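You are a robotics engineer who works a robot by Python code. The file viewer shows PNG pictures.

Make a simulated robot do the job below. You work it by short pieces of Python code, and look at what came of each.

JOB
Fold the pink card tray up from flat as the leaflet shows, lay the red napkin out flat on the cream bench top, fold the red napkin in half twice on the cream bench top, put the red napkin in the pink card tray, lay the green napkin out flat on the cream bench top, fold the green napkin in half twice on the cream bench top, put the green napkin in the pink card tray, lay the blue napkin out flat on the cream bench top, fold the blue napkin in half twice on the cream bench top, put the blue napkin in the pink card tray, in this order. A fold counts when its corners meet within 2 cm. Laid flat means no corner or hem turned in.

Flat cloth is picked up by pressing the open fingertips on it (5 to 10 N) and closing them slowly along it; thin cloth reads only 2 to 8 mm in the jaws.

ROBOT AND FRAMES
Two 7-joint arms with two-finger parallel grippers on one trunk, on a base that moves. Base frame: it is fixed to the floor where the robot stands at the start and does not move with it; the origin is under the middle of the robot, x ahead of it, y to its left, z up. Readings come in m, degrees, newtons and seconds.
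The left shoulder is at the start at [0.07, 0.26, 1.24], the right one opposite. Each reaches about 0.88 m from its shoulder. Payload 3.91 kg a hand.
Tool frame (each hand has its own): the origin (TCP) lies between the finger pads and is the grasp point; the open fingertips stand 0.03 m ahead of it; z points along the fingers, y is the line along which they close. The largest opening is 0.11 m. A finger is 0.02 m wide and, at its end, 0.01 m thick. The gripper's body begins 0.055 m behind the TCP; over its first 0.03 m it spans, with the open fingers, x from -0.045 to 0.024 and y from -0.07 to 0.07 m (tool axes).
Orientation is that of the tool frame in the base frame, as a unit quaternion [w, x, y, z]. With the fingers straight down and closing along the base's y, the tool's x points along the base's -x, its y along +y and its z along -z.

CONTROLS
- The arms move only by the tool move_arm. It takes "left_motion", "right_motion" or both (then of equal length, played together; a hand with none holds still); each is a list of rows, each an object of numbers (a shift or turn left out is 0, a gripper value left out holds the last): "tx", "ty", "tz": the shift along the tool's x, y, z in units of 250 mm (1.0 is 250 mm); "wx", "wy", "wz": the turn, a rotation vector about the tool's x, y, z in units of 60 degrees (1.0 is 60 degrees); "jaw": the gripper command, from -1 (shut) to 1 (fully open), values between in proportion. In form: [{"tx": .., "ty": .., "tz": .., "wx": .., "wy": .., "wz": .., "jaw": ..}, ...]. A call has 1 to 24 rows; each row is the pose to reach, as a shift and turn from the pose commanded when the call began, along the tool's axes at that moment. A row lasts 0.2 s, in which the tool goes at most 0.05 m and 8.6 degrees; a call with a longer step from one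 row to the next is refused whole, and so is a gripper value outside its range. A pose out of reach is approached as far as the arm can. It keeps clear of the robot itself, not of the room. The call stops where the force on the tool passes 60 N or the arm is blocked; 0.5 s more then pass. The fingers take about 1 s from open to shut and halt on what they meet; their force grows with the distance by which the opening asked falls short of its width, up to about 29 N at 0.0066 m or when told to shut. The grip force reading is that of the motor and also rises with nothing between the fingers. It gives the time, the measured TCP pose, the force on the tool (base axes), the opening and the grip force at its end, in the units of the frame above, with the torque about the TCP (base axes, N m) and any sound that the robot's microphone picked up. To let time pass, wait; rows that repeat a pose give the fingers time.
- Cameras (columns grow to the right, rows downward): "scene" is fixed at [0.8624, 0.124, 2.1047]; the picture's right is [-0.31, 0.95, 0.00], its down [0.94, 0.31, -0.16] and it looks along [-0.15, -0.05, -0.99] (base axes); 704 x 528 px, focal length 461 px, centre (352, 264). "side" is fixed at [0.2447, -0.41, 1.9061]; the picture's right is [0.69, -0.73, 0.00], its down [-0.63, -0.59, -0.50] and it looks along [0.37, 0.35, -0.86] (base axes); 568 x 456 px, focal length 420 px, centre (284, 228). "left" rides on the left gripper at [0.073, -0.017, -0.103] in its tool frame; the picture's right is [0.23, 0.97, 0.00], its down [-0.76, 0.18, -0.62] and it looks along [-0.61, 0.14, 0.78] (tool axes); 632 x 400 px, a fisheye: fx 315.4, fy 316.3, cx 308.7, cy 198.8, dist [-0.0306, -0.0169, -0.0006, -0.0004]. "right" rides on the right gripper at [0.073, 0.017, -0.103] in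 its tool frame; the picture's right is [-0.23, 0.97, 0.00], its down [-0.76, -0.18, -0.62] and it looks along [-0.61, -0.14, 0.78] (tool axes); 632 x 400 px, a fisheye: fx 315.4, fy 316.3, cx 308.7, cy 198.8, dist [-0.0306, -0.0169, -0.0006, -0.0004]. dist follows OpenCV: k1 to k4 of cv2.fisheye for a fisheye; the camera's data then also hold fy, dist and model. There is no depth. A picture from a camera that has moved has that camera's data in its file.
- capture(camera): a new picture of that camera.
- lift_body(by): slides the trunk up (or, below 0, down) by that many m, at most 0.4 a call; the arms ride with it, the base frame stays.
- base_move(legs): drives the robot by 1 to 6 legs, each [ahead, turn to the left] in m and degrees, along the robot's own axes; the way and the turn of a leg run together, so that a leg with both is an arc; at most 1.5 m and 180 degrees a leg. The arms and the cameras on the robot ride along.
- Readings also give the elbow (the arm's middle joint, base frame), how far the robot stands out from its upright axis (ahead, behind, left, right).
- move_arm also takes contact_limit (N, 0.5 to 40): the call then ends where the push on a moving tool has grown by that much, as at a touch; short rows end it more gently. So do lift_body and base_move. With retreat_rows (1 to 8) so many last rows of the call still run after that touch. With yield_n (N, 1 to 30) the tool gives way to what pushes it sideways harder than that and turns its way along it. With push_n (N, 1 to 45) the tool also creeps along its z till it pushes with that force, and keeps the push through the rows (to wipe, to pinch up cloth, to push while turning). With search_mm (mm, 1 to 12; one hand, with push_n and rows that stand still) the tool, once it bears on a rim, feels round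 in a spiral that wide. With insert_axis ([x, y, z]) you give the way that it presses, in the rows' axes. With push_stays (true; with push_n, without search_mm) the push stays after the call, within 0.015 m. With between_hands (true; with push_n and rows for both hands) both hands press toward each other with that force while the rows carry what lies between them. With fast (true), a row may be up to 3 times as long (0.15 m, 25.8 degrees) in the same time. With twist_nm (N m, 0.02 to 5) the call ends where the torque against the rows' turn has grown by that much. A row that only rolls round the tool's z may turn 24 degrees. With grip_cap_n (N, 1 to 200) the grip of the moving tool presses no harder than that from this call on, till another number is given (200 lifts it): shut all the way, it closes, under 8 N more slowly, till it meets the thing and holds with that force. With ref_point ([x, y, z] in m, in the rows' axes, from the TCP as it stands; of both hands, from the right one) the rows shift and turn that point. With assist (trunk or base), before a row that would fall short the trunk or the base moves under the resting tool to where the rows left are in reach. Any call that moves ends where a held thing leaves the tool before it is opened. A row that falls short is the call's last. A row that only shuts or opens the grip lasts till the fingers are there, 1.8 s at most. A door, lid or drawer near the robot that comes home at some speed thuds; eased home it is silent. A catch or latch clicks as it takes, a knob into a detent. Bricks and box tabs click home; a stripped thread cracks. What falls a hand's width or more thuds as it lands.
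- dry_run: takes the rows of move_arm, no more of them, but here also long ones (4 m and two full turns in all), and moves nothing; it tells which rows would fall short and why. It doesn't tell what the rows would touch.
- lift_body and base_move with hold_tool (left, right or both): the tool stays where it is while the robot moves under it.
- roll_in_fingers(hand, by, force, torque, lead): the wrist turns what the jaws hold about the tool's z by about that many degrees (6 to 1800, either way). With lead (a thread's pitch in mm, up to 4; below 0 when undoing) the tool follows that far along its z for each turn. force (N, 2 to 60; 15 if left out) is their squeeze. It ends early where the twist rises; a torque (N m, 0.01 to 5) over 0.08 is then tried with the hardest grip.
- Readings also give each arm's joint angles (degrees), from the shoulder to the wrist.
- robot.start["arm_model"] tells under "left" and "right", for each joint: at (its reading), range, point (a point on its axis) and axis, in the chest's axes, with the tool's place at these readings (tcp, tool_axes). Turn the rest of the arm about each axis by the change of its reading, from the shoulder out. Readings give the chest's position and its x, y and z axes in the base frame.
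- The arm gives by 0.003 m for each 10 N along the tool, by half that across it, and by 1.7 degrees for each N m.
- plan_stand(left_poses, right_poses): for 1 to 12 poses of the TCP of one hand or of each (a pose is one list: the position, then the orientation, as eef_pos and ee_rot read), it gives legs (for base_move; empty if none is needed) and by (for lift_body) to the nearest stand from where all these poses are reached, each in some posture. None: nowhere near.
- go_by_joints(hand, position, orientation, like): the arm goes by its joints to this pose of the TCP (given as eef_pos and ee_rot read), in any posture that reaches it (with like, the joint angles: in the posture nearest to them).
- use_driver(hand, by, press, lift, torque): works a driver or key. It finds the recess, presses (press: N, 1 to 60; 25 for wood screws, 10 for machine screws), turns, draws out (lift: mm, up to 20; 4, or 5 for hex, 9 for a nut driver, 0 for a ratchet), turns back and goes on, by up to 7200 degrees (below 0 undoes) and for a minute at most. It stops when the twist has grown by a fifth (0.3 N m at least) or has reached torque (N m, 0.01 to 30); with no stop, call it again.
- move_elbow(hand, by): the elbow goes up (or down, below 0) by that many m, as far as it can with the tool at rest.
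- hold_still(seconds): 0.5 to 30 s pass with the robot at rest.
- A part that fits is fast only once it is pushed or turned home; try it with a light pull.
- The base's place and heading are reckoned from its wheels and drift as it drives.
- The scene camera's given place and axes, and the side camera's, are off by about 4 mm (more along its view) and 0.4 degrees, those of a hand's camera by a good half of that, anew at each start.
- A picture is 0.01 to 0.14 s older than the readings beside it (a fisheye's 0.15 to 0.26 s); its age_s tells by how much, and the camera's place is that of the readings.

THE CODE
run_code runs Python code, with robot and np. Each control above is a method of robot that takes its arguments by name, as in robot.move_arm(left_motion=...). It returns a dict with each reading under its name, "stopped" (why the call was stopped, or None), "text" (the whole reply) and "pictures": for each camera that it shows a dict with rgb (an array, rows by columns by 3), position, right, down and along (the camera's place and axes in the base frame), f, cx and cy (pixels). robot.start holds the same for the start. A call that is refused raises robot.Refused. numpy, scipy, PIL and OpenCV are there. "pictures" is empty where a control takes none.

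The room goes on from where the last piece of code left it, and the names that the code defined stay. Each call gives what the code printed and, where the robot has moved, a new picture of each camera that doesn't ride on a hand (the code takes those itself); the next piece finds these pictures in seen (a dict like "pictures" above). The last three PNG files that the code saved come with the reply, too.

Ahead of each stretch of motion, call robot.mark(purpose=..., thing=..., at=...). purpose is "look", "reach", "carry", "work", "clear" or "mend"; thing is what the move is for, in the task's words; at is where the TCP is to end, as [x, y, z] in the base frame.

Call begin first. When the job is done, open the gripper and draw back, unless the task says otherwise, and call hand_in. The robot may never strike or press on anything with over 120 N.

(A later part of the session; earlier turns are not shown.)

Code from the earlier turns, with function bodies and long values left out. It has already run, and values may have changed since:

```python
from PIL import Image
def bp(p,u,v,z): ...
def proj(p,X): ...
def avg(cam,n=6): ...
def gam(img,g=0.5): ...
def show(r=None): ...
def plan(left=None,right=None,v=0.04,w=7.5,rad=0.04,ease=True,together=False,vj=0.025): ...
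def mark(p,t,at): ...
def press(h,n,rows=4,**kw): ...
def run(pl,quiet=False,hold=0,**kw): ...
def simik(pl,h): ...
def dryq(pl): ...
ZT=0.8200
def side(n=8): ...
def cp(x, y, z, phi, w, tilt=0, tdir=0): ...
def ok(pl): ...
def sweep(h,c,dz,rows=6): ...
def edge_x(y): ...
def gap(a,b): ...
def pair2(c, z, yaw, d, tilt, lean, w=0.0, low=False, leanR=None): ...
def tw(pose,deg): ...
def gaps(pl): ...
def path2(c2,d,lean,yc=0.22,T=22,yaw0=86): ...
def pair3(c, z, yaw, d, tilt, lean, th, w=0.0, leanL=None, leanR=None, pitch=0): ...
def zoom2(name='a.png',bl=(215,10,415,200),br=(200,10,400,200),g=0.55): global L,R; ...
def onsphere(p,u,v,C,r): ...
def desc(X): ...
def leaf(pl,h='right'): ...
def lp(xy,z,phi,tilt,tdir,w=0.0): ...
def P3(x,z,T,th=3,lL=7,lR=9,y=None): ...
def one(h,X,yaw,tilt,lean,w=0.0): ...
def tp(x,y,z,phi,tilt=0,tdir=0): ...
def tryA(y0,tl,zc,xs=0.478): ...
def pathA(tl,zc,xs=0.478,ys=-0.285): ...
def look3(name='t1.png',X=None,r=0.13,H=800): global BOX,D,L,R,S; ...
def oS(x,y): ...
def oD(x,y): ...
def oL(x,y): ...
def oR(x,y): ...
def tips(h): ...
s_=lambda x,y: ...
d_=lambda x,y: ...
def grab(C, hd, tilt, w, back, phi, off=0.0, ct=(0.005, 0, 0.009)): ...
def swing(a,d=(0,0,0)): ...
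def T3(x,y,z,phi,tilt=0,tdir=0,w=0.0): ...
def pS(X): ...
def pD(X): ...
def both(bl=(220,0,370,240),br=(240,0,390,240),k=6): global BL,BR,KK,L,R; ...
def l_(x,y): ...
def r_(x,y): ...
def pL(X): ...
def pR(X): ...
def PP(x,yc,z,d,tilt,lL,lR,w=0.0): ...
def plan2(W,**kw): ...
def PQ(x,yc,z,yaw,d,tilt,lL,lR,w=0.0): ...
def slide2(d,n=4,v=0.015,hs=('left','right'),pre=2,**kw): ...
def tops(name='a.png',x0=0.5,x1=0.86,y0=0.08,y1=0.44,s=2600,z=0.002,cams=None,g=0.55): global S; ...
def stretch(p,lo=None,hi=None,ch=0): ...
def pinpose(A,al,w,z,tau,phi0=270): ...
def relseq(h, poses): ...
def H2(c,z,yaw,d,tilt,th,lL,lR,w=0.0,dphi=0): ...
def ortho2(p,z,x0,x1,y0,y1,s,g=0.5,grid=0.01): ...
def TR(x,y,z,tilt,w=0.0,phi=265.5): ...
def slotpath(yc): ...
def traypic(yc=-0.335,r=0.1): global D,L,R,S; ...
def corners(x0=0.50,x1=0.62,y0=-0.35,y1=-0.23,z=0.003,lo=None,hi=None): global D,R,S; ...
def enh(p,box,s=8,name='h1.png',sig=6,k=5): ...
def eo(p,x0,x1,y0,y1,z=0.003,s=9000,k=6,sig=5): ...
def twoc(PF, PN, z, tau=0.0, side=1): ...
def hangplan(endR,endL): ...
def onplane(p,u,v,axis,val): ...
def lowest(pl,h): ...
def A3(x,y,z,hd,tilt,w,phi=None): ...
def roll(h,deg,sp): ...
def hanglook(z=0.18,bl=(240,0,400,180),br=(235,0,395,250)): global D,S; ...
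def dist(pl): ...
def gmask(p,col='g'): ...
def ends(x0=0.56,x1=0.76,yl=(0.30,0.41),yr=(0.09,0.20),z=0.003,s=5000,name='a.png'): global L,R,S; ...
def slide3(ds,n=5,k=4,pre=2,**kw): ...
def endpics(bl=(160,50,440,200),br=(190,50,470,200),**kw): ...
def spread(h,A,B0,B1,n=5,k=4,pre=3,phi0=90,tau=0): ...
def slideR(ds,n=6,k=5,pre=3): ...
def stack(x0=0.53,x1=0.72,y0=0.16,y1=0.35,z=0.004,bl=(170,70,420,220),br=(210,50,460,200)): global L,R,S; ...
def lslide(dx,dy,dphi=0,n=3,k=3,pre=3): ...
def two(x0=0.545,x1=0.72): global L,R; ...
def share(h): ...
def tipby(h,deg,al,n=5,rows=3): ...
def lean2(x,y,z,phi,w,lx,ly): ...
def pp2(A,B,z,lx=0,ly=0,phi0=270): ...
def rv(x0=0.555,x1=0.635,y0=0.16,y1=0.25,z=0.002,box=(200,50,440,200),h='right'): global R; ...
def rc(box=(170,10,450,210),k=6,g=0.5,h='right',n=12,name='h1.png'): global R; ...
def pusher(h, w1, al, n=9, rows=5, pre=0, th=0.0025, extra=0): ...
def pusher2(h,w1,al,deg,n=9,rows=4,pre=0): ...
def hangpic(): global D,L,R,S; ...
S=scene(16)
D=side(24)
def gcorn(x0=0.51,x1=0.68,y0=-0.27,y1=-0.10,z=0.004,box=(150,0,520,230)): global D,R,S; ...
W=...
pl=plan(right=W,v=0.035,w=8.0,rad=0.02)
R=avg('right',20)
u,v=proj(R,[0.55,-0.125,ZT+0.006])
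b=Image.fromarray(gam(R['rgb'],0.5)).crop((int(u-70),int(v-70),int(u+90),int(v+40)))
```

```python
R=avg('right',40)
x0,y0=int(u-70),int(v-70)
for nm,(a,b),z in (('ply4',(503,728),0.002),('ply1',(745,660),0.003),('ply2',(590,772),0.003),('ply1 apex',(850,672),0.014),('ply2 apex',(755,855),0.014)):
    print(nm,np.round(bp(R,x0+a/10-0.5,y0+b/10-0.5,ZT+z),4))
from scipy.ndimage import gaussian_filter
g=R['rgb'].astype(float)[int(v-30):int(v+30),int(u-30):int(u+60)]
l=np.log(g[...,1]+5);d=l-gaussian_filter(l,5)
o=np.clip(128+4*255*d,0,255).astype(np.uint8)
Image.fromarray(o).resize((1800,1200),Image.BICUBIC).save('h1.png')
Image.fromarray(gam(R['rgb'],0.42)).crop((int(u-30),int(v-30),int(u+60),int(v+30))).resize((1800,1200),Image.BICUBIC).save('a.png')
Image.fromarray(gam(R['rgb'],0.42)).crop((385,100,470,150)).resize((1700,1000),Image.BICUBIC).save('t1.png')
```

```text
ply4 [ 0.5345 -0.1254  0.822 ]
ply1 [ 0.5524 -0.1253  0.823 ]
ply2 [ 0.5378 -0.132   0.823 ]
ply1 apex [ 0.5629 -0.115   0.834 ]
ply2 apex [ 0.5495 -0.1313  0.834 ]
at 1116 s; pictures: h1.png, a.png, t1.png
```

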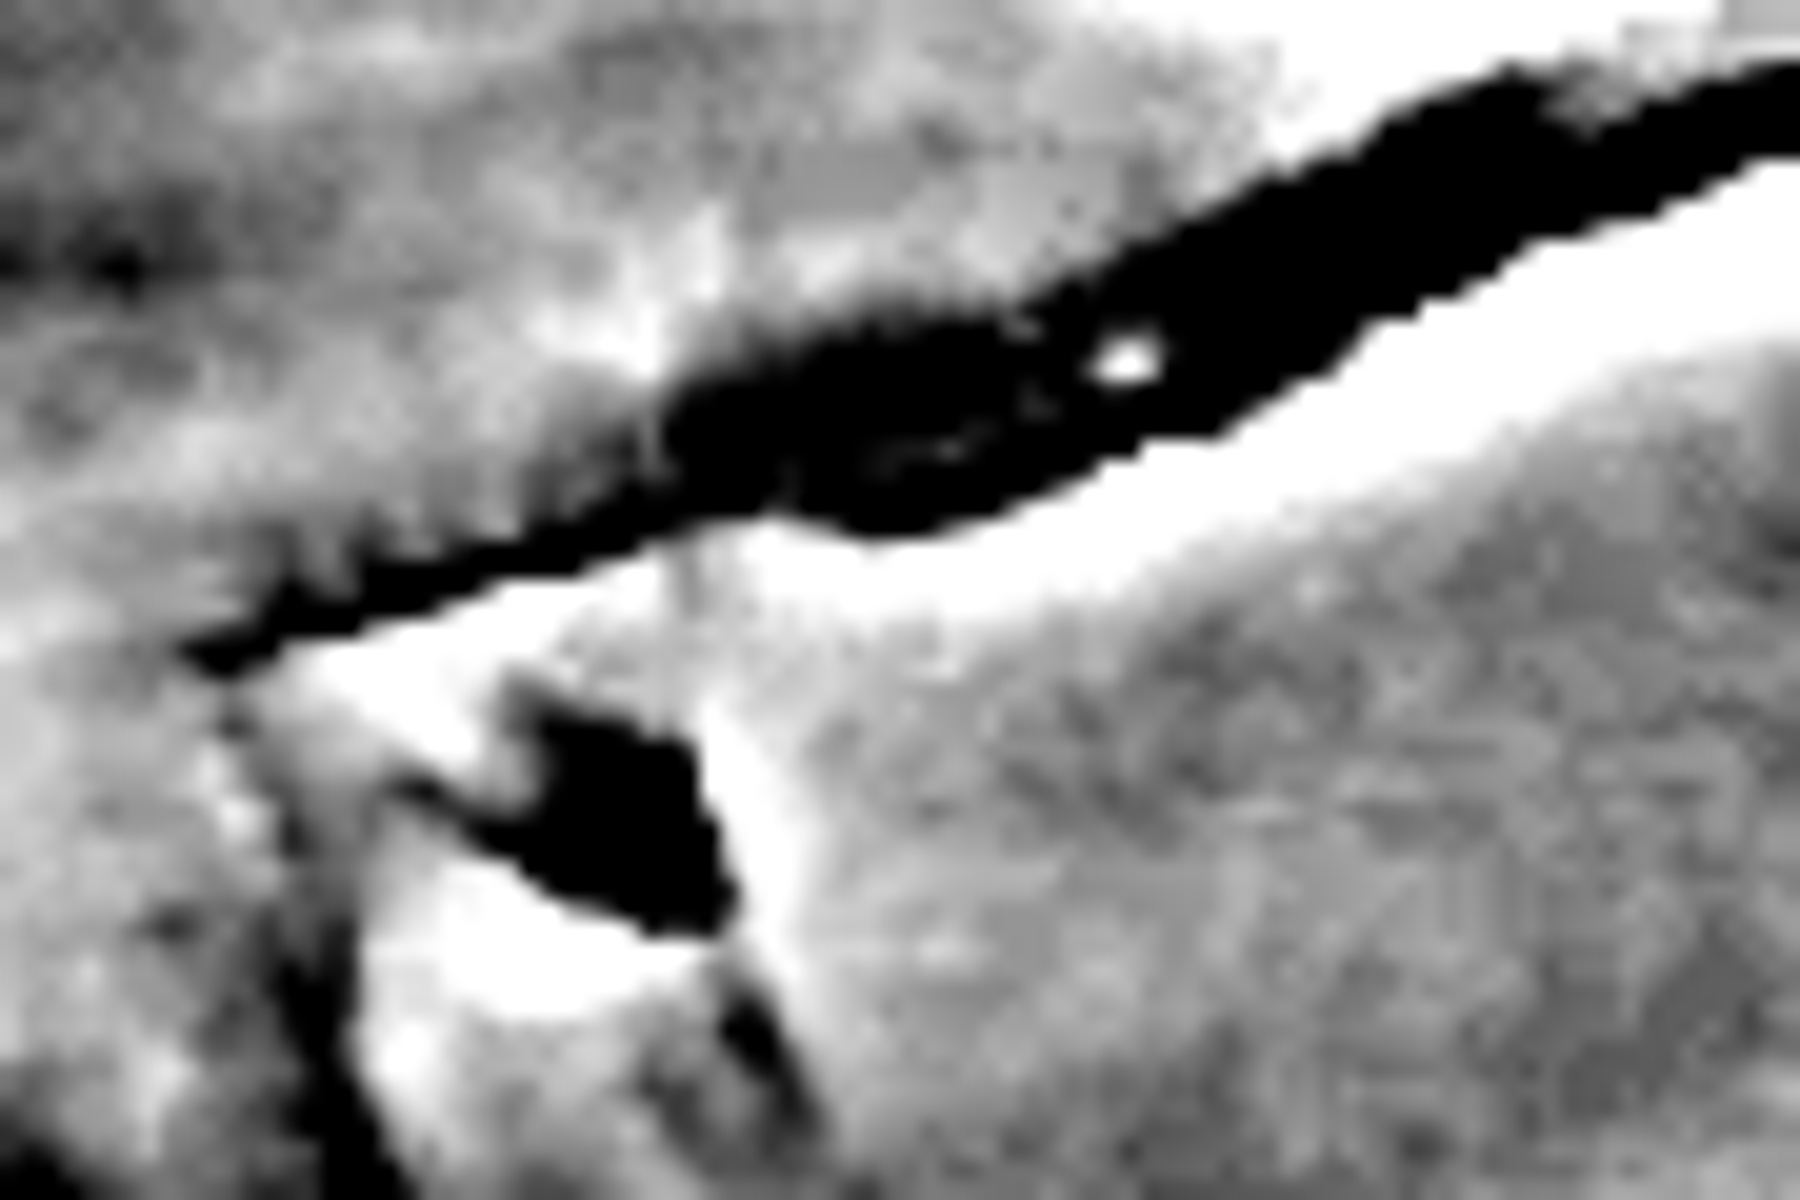

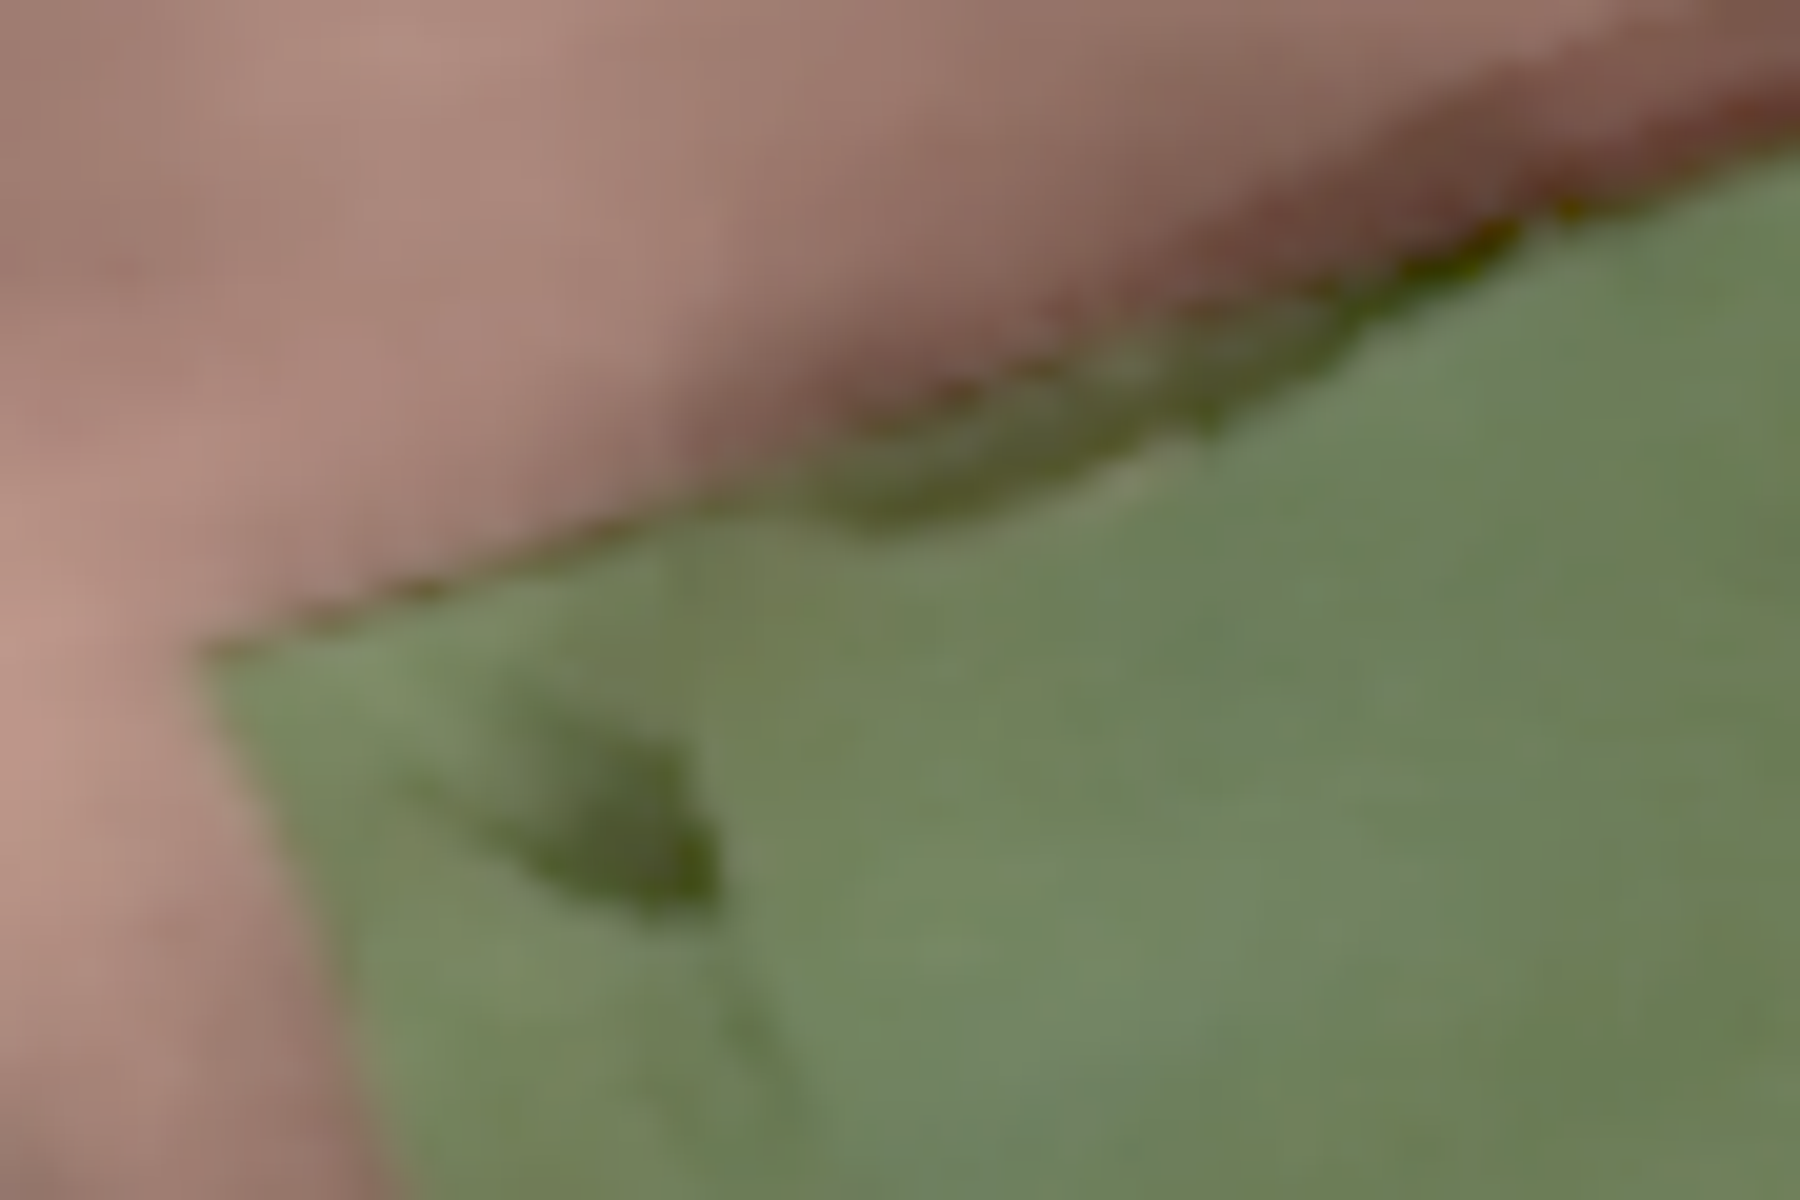

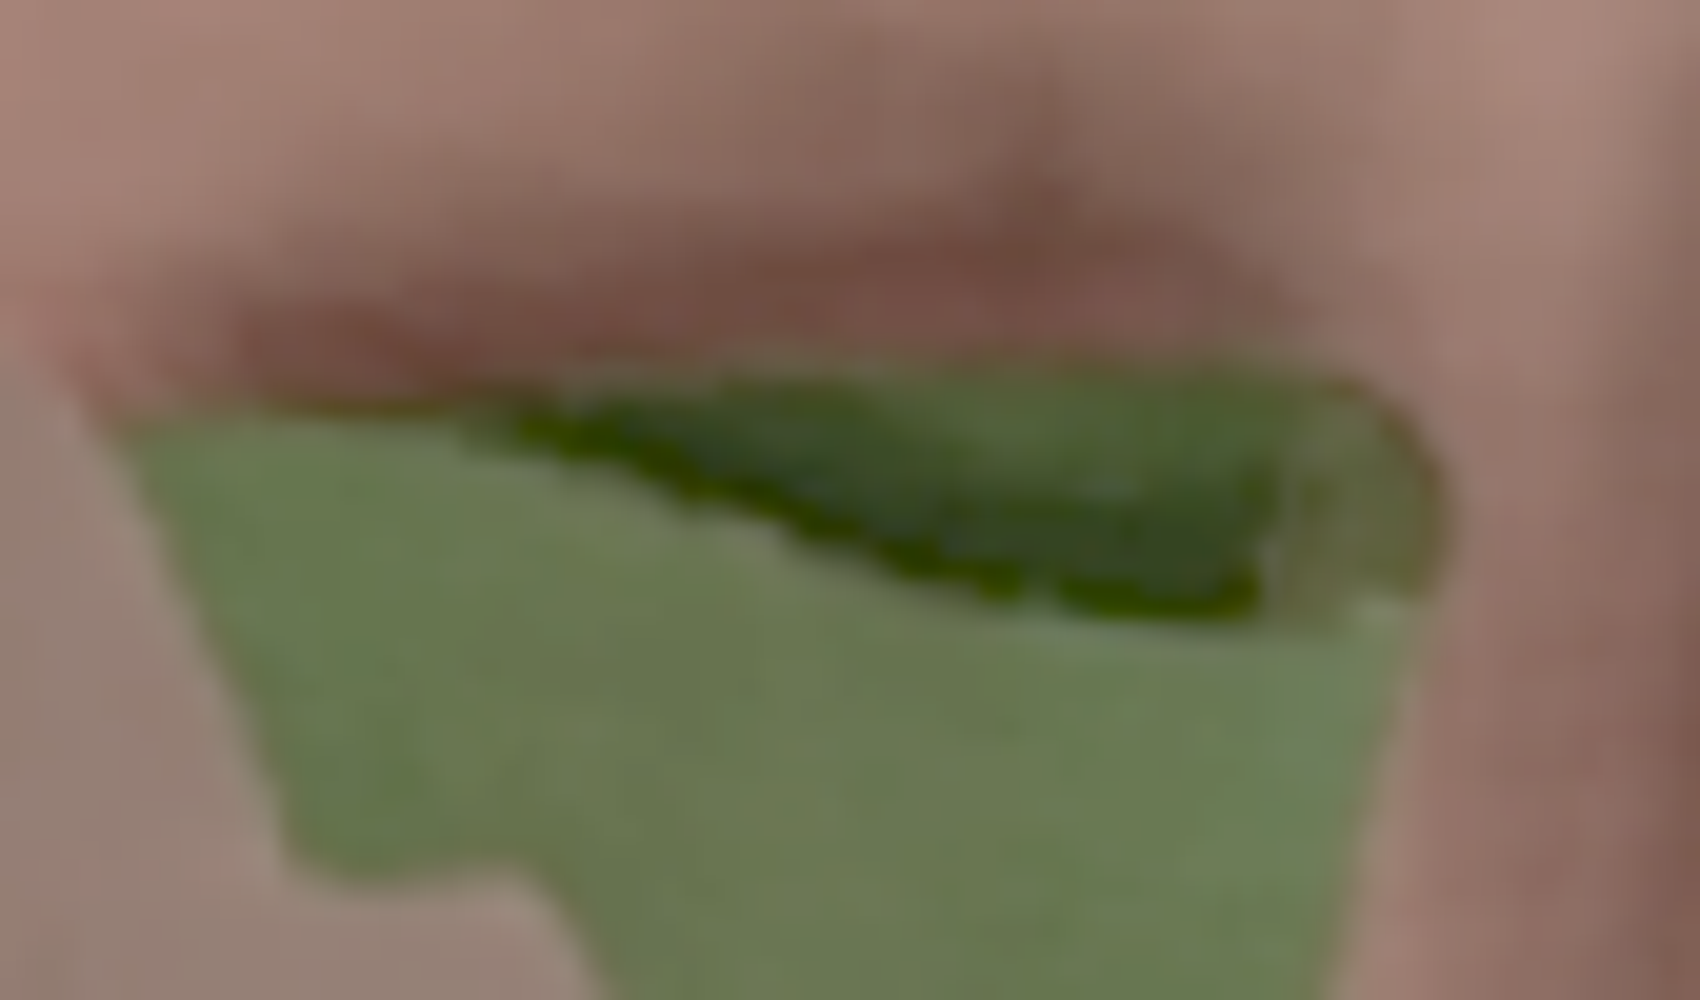

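```python
def two(PR,PL,z,tilt=0,tdir=0):
    PR=np.array(PR);PL=np.array(PL);d=PL-PR;c=(PR+PL)/2
    return cp(c[0],c[1],z,270+np.degrees(np.arctan2(d[1],d[0])),np.linalg.norm(d)-0.015,tilt,tdir)
PR=np.array([0.541,-0.230]);PL=np.array([0.553,-0.127])
W=[cp(0.58,-0.11,0.06,420,0.07,16,262),cp(0.56,-0.165,0.06,370,0.085,3,262),two(PR,PL,0.032)]
pl=plan(right=W,v=0.03,w=8.0,rad=0.02)
mark('mend','green napkin',W[-1][0])
if ok(pl): run(pl)
gcorn(0.50,0.64,-0.265,-0.10,0.004,(150,30,500,230))
```

```text
t 1119.9 stopped None {}
left [0.7491 0.3827 0.9493] z [-0.003 -0.003 -1.   ] phi 30.1 F [0.2, 0.0, 0.4] w 0.0501 g 0.1 
    q [86.9, 17.0, -119.6, 90.0, -59.5, -2.8, -0.4] el [0.63, 0.5456, 1.3391]
right [ 0.5451 -0.1795  0.8814] z [ 0.006 -0.    -1.   ] phi -6.5 F [-0.2, 0.2, -0.8] w 0.0889 g 0.1 
    q [56.2, 59.0, -122.2, 134.1, -48.0, -52.9, -10.8] el [0.6525, -0.3907, 1.2367]
cam [ 0.6142 -0.2037  0.9856]
at 1120 s; pictures: scene, side, a.png, h1.png
```

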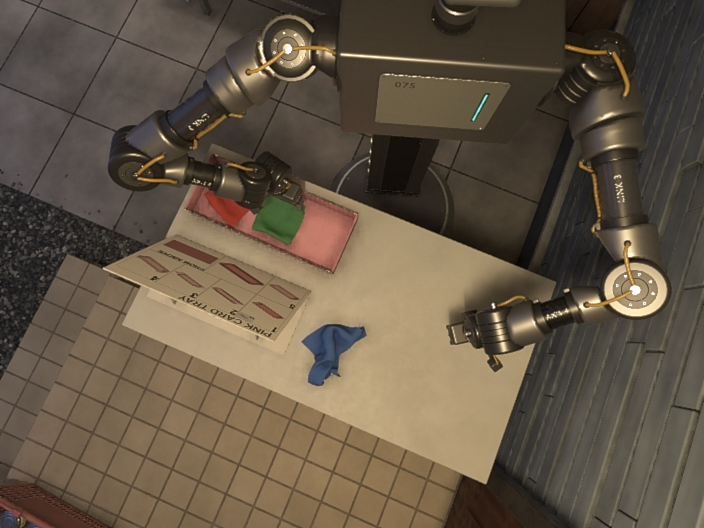

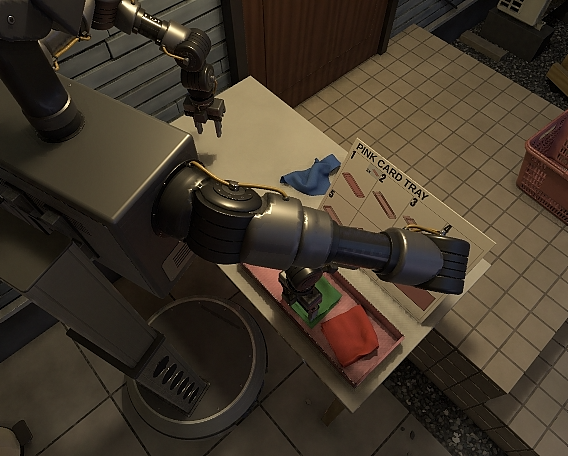

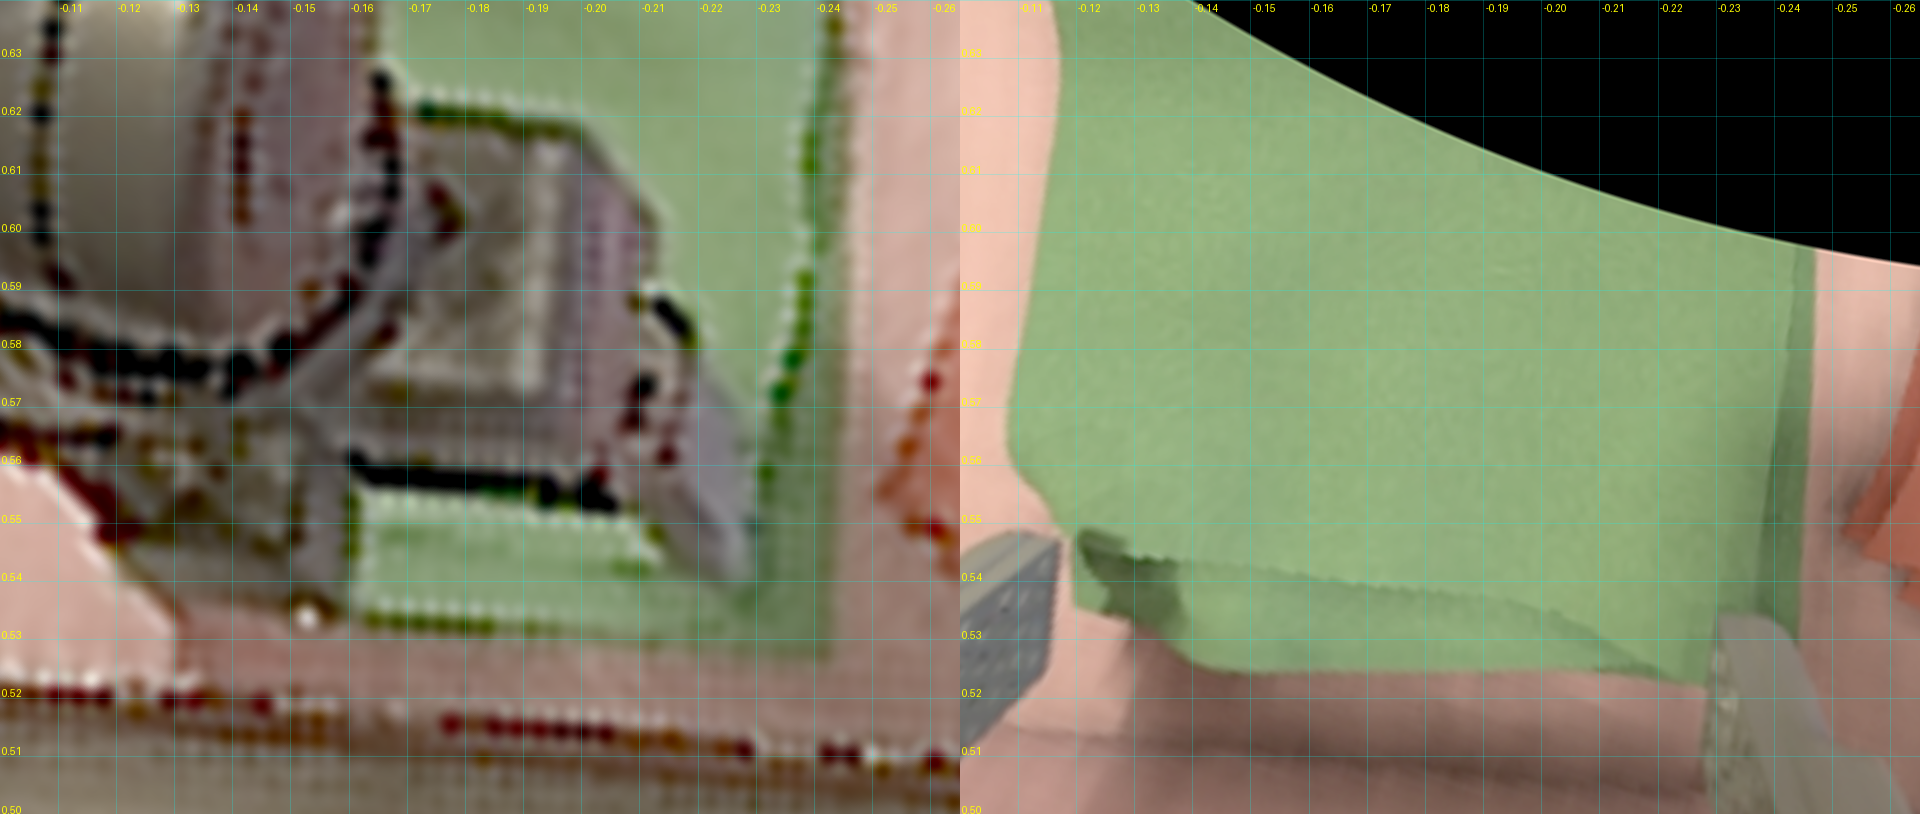

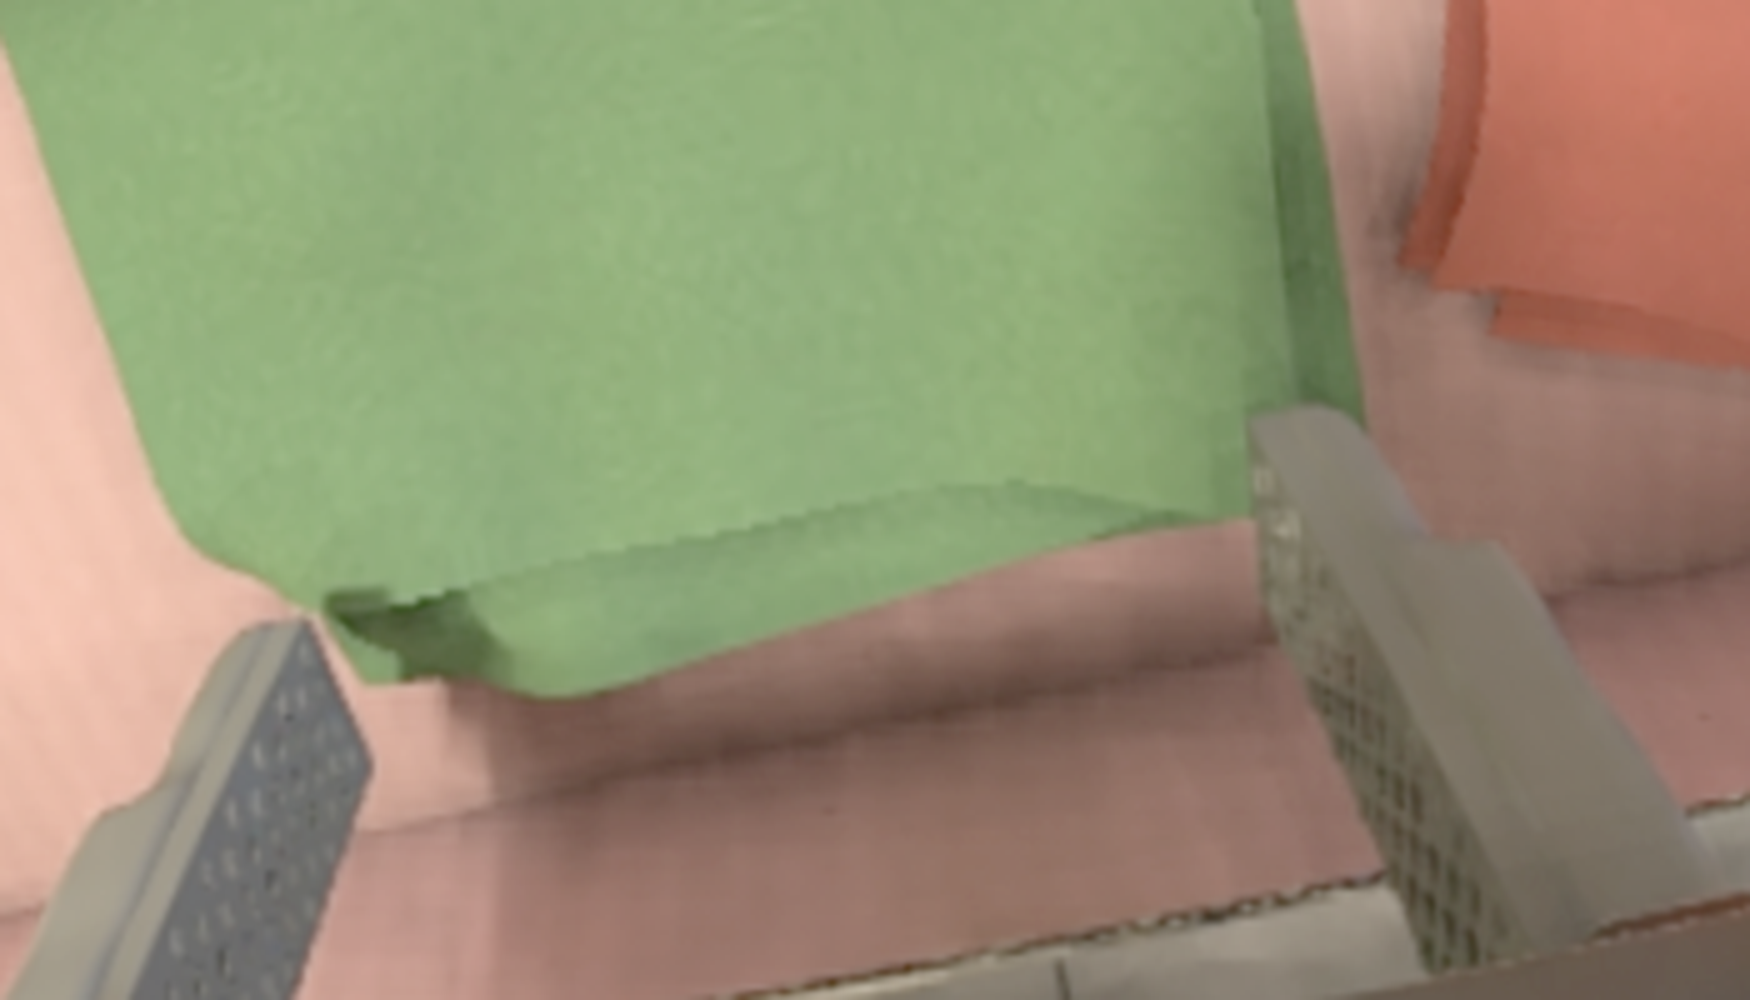

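```python
sh=np.array([0.002,0.0])
W=[two(PR+sh,PL+sh,0.021),two(PR+sh+[0,-0.008],PL+sh+[0,-0.008],0.012),two(PR+sh+[0,-0.012],PL+sh+[0,-0.012],0.006)]
mark('mend','green napkin',W[-1][0])
run(plan(right=W,v=0.006,rad=0.003),quiet=True)
press('right',10,5);show();share('right');print(tips('right'))
gcorn(0.50,0.64,-0.265,-0.10,0.004,(150,30,500,230))
```

```text
>> stops so far: 2, the hardest at 84 N
t 1122.7 stopped None {}
left [0.7484 0.3828 0.9503] z [-0.003 -0.003 -1.   ] phi 30.1 F [0.0, 0.1, -0.1] w 0.0501 g 0.1 
    q [86.9, 17.0, -119.6, 90.0, -59.4, -2.8, -0.4] el [0.63, 0.5456, 1.3391]
right [ 0.5484 -0.1899  0.8548] z [ 0.006  0.004 -1.   ] phi -6.4 F [0.7, -0.3, 8.7] w 0.089 g 0.5 
    q [51.2, 61.7, -120.1, 128.5, -38.4, -50.8, -23.6] el [0.6349, -0.407, 1.2312]
right F [ 0.7 -0.3  8.7] T [0.16 0.   0.  ] centre of push (tool x,y) -0.0047 -0.0189 base [ 0.546  -0.1705  0.8249]
[ 0.5486 -0.1898  0.8248]
cam [ 0.6186 -0.2163  0.9587]
at 1123 s; pictures: scene, side, a.png, h1.png
```

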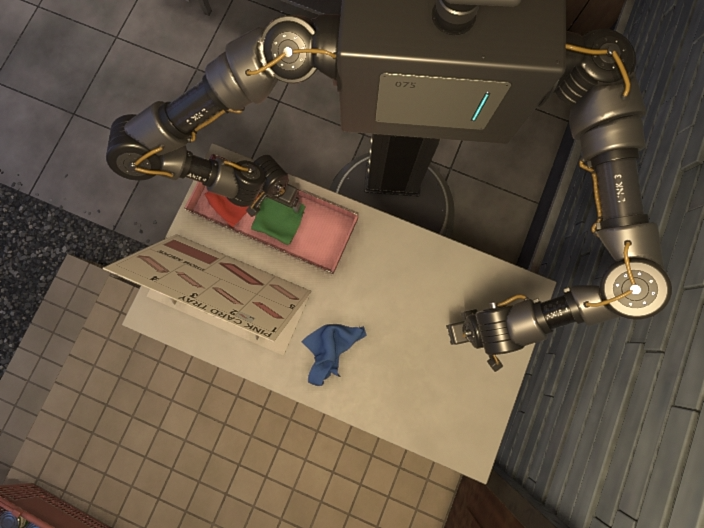

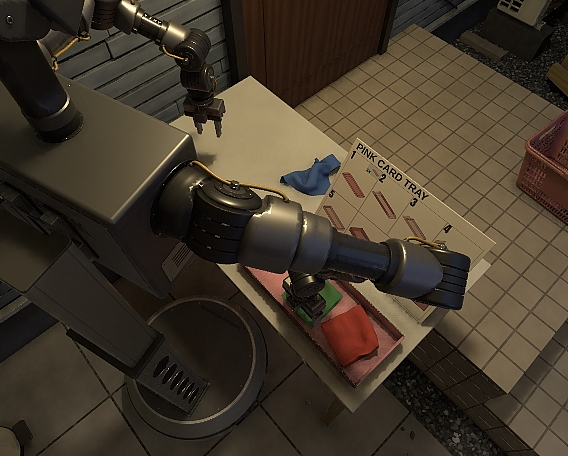

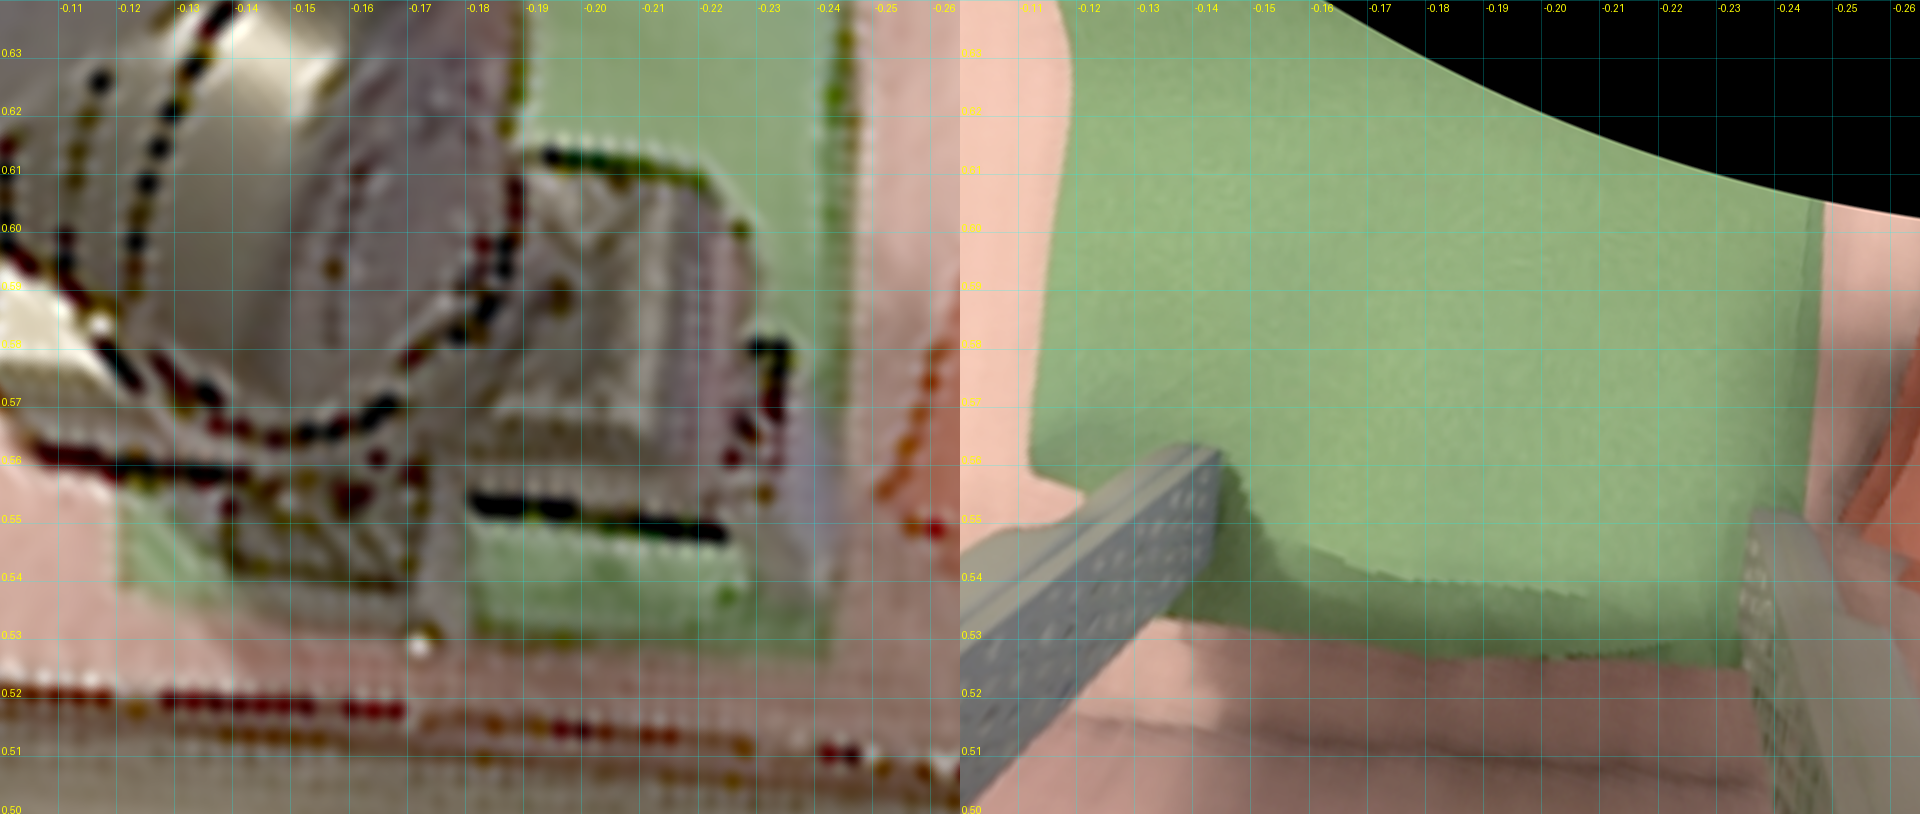

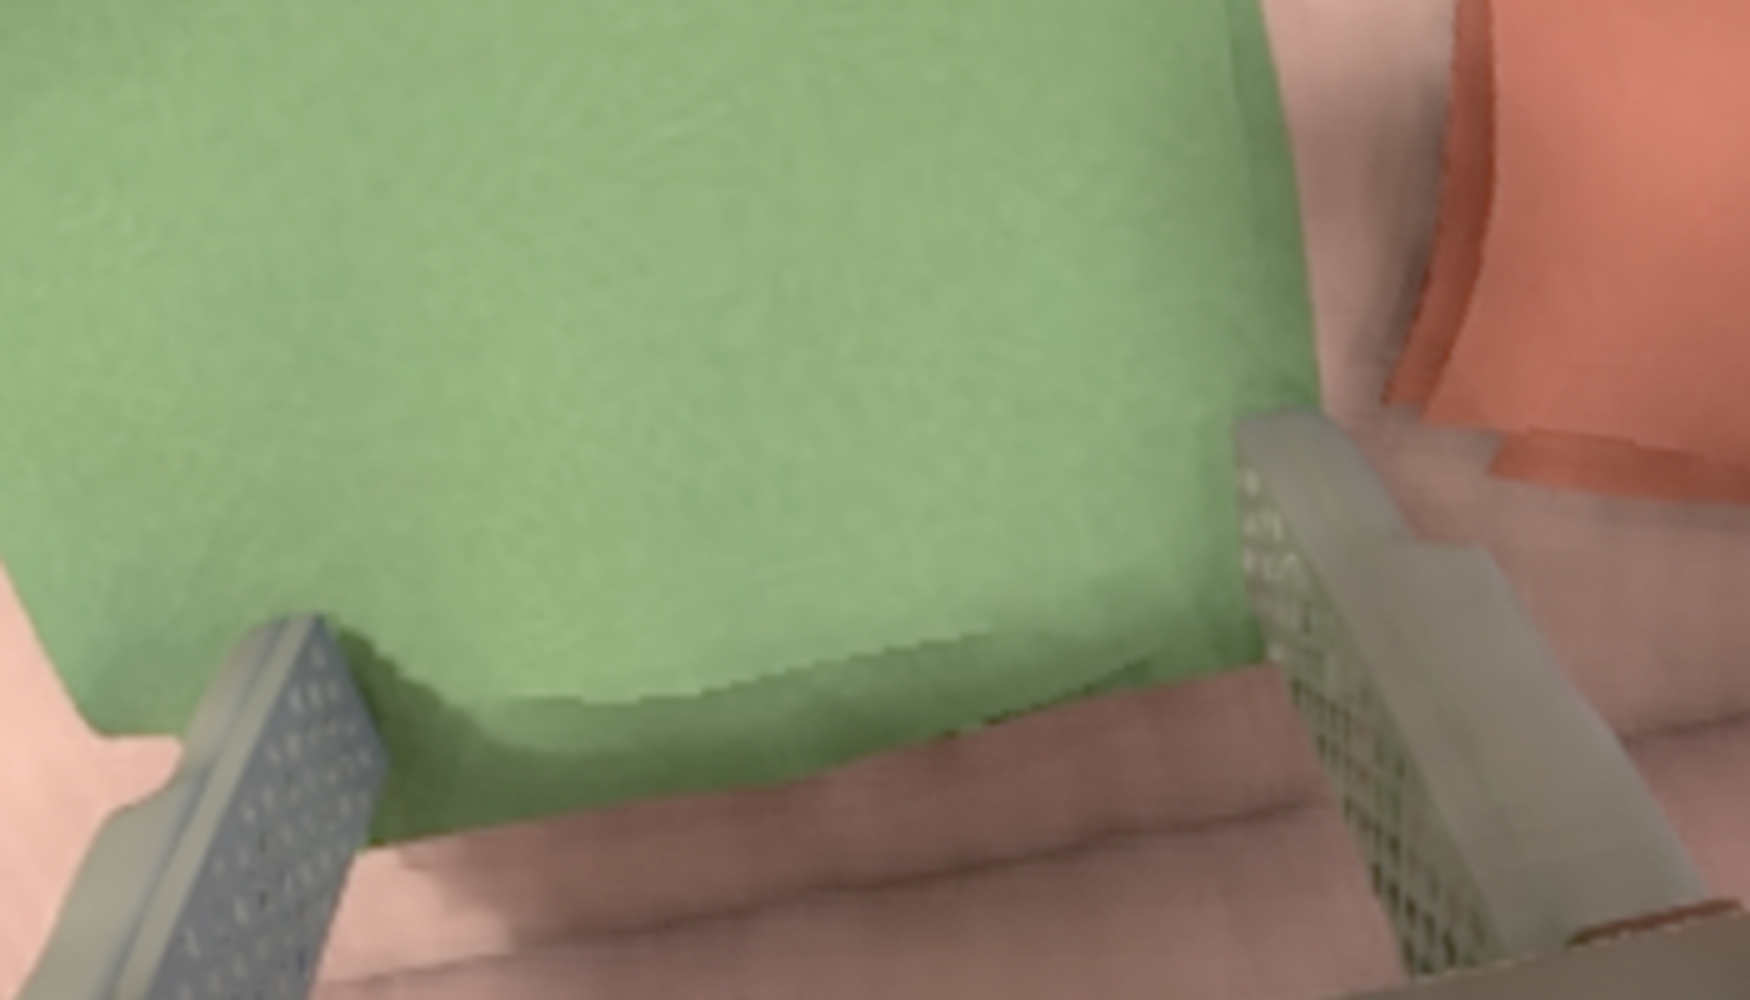

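```python
W=[cp(0.549,-0.190,0.03,353.5,0.089),cp(0.565,-0.18,0.055,353.5,0.04)]
mark('clear','green napkin',W[-1][0])
run(plan(right=W,v=0.015,rad=0.008))
gcorn(0.50,0.64,-0.265,-0.10,0.004,(150,60,470,260))
```

```text
t 1124.3 stopped None {}
left [0.7478 0.3812 0.9495] z [-0.003 -0.003 -1.   ] phi 30.1 F [0.1, 0.4, 0.6] w 0.0501 g 0.0 
    q [86.9, 17.0, -119.6, 90.0, -59.5, -2.8, -0.4] el [0.63, 0.5456, 1.3391]
right [ 0.566  -0.1807  0.9008] z [-0.002 -0.004 -1.   ] phi -6.5 F [-0.1, -0.2, 0.0] w 0.0405 g 0.0 
    q [61.3, 59.9, -120.7, 136.1, -55.0, -48.3, -5.4] el [0.6603, -0.3959, 1.2556]
cam [ 0.635  -0.2059  1.0059]
at 1124 s; pictures: scene, side, a.png, h1.png
```

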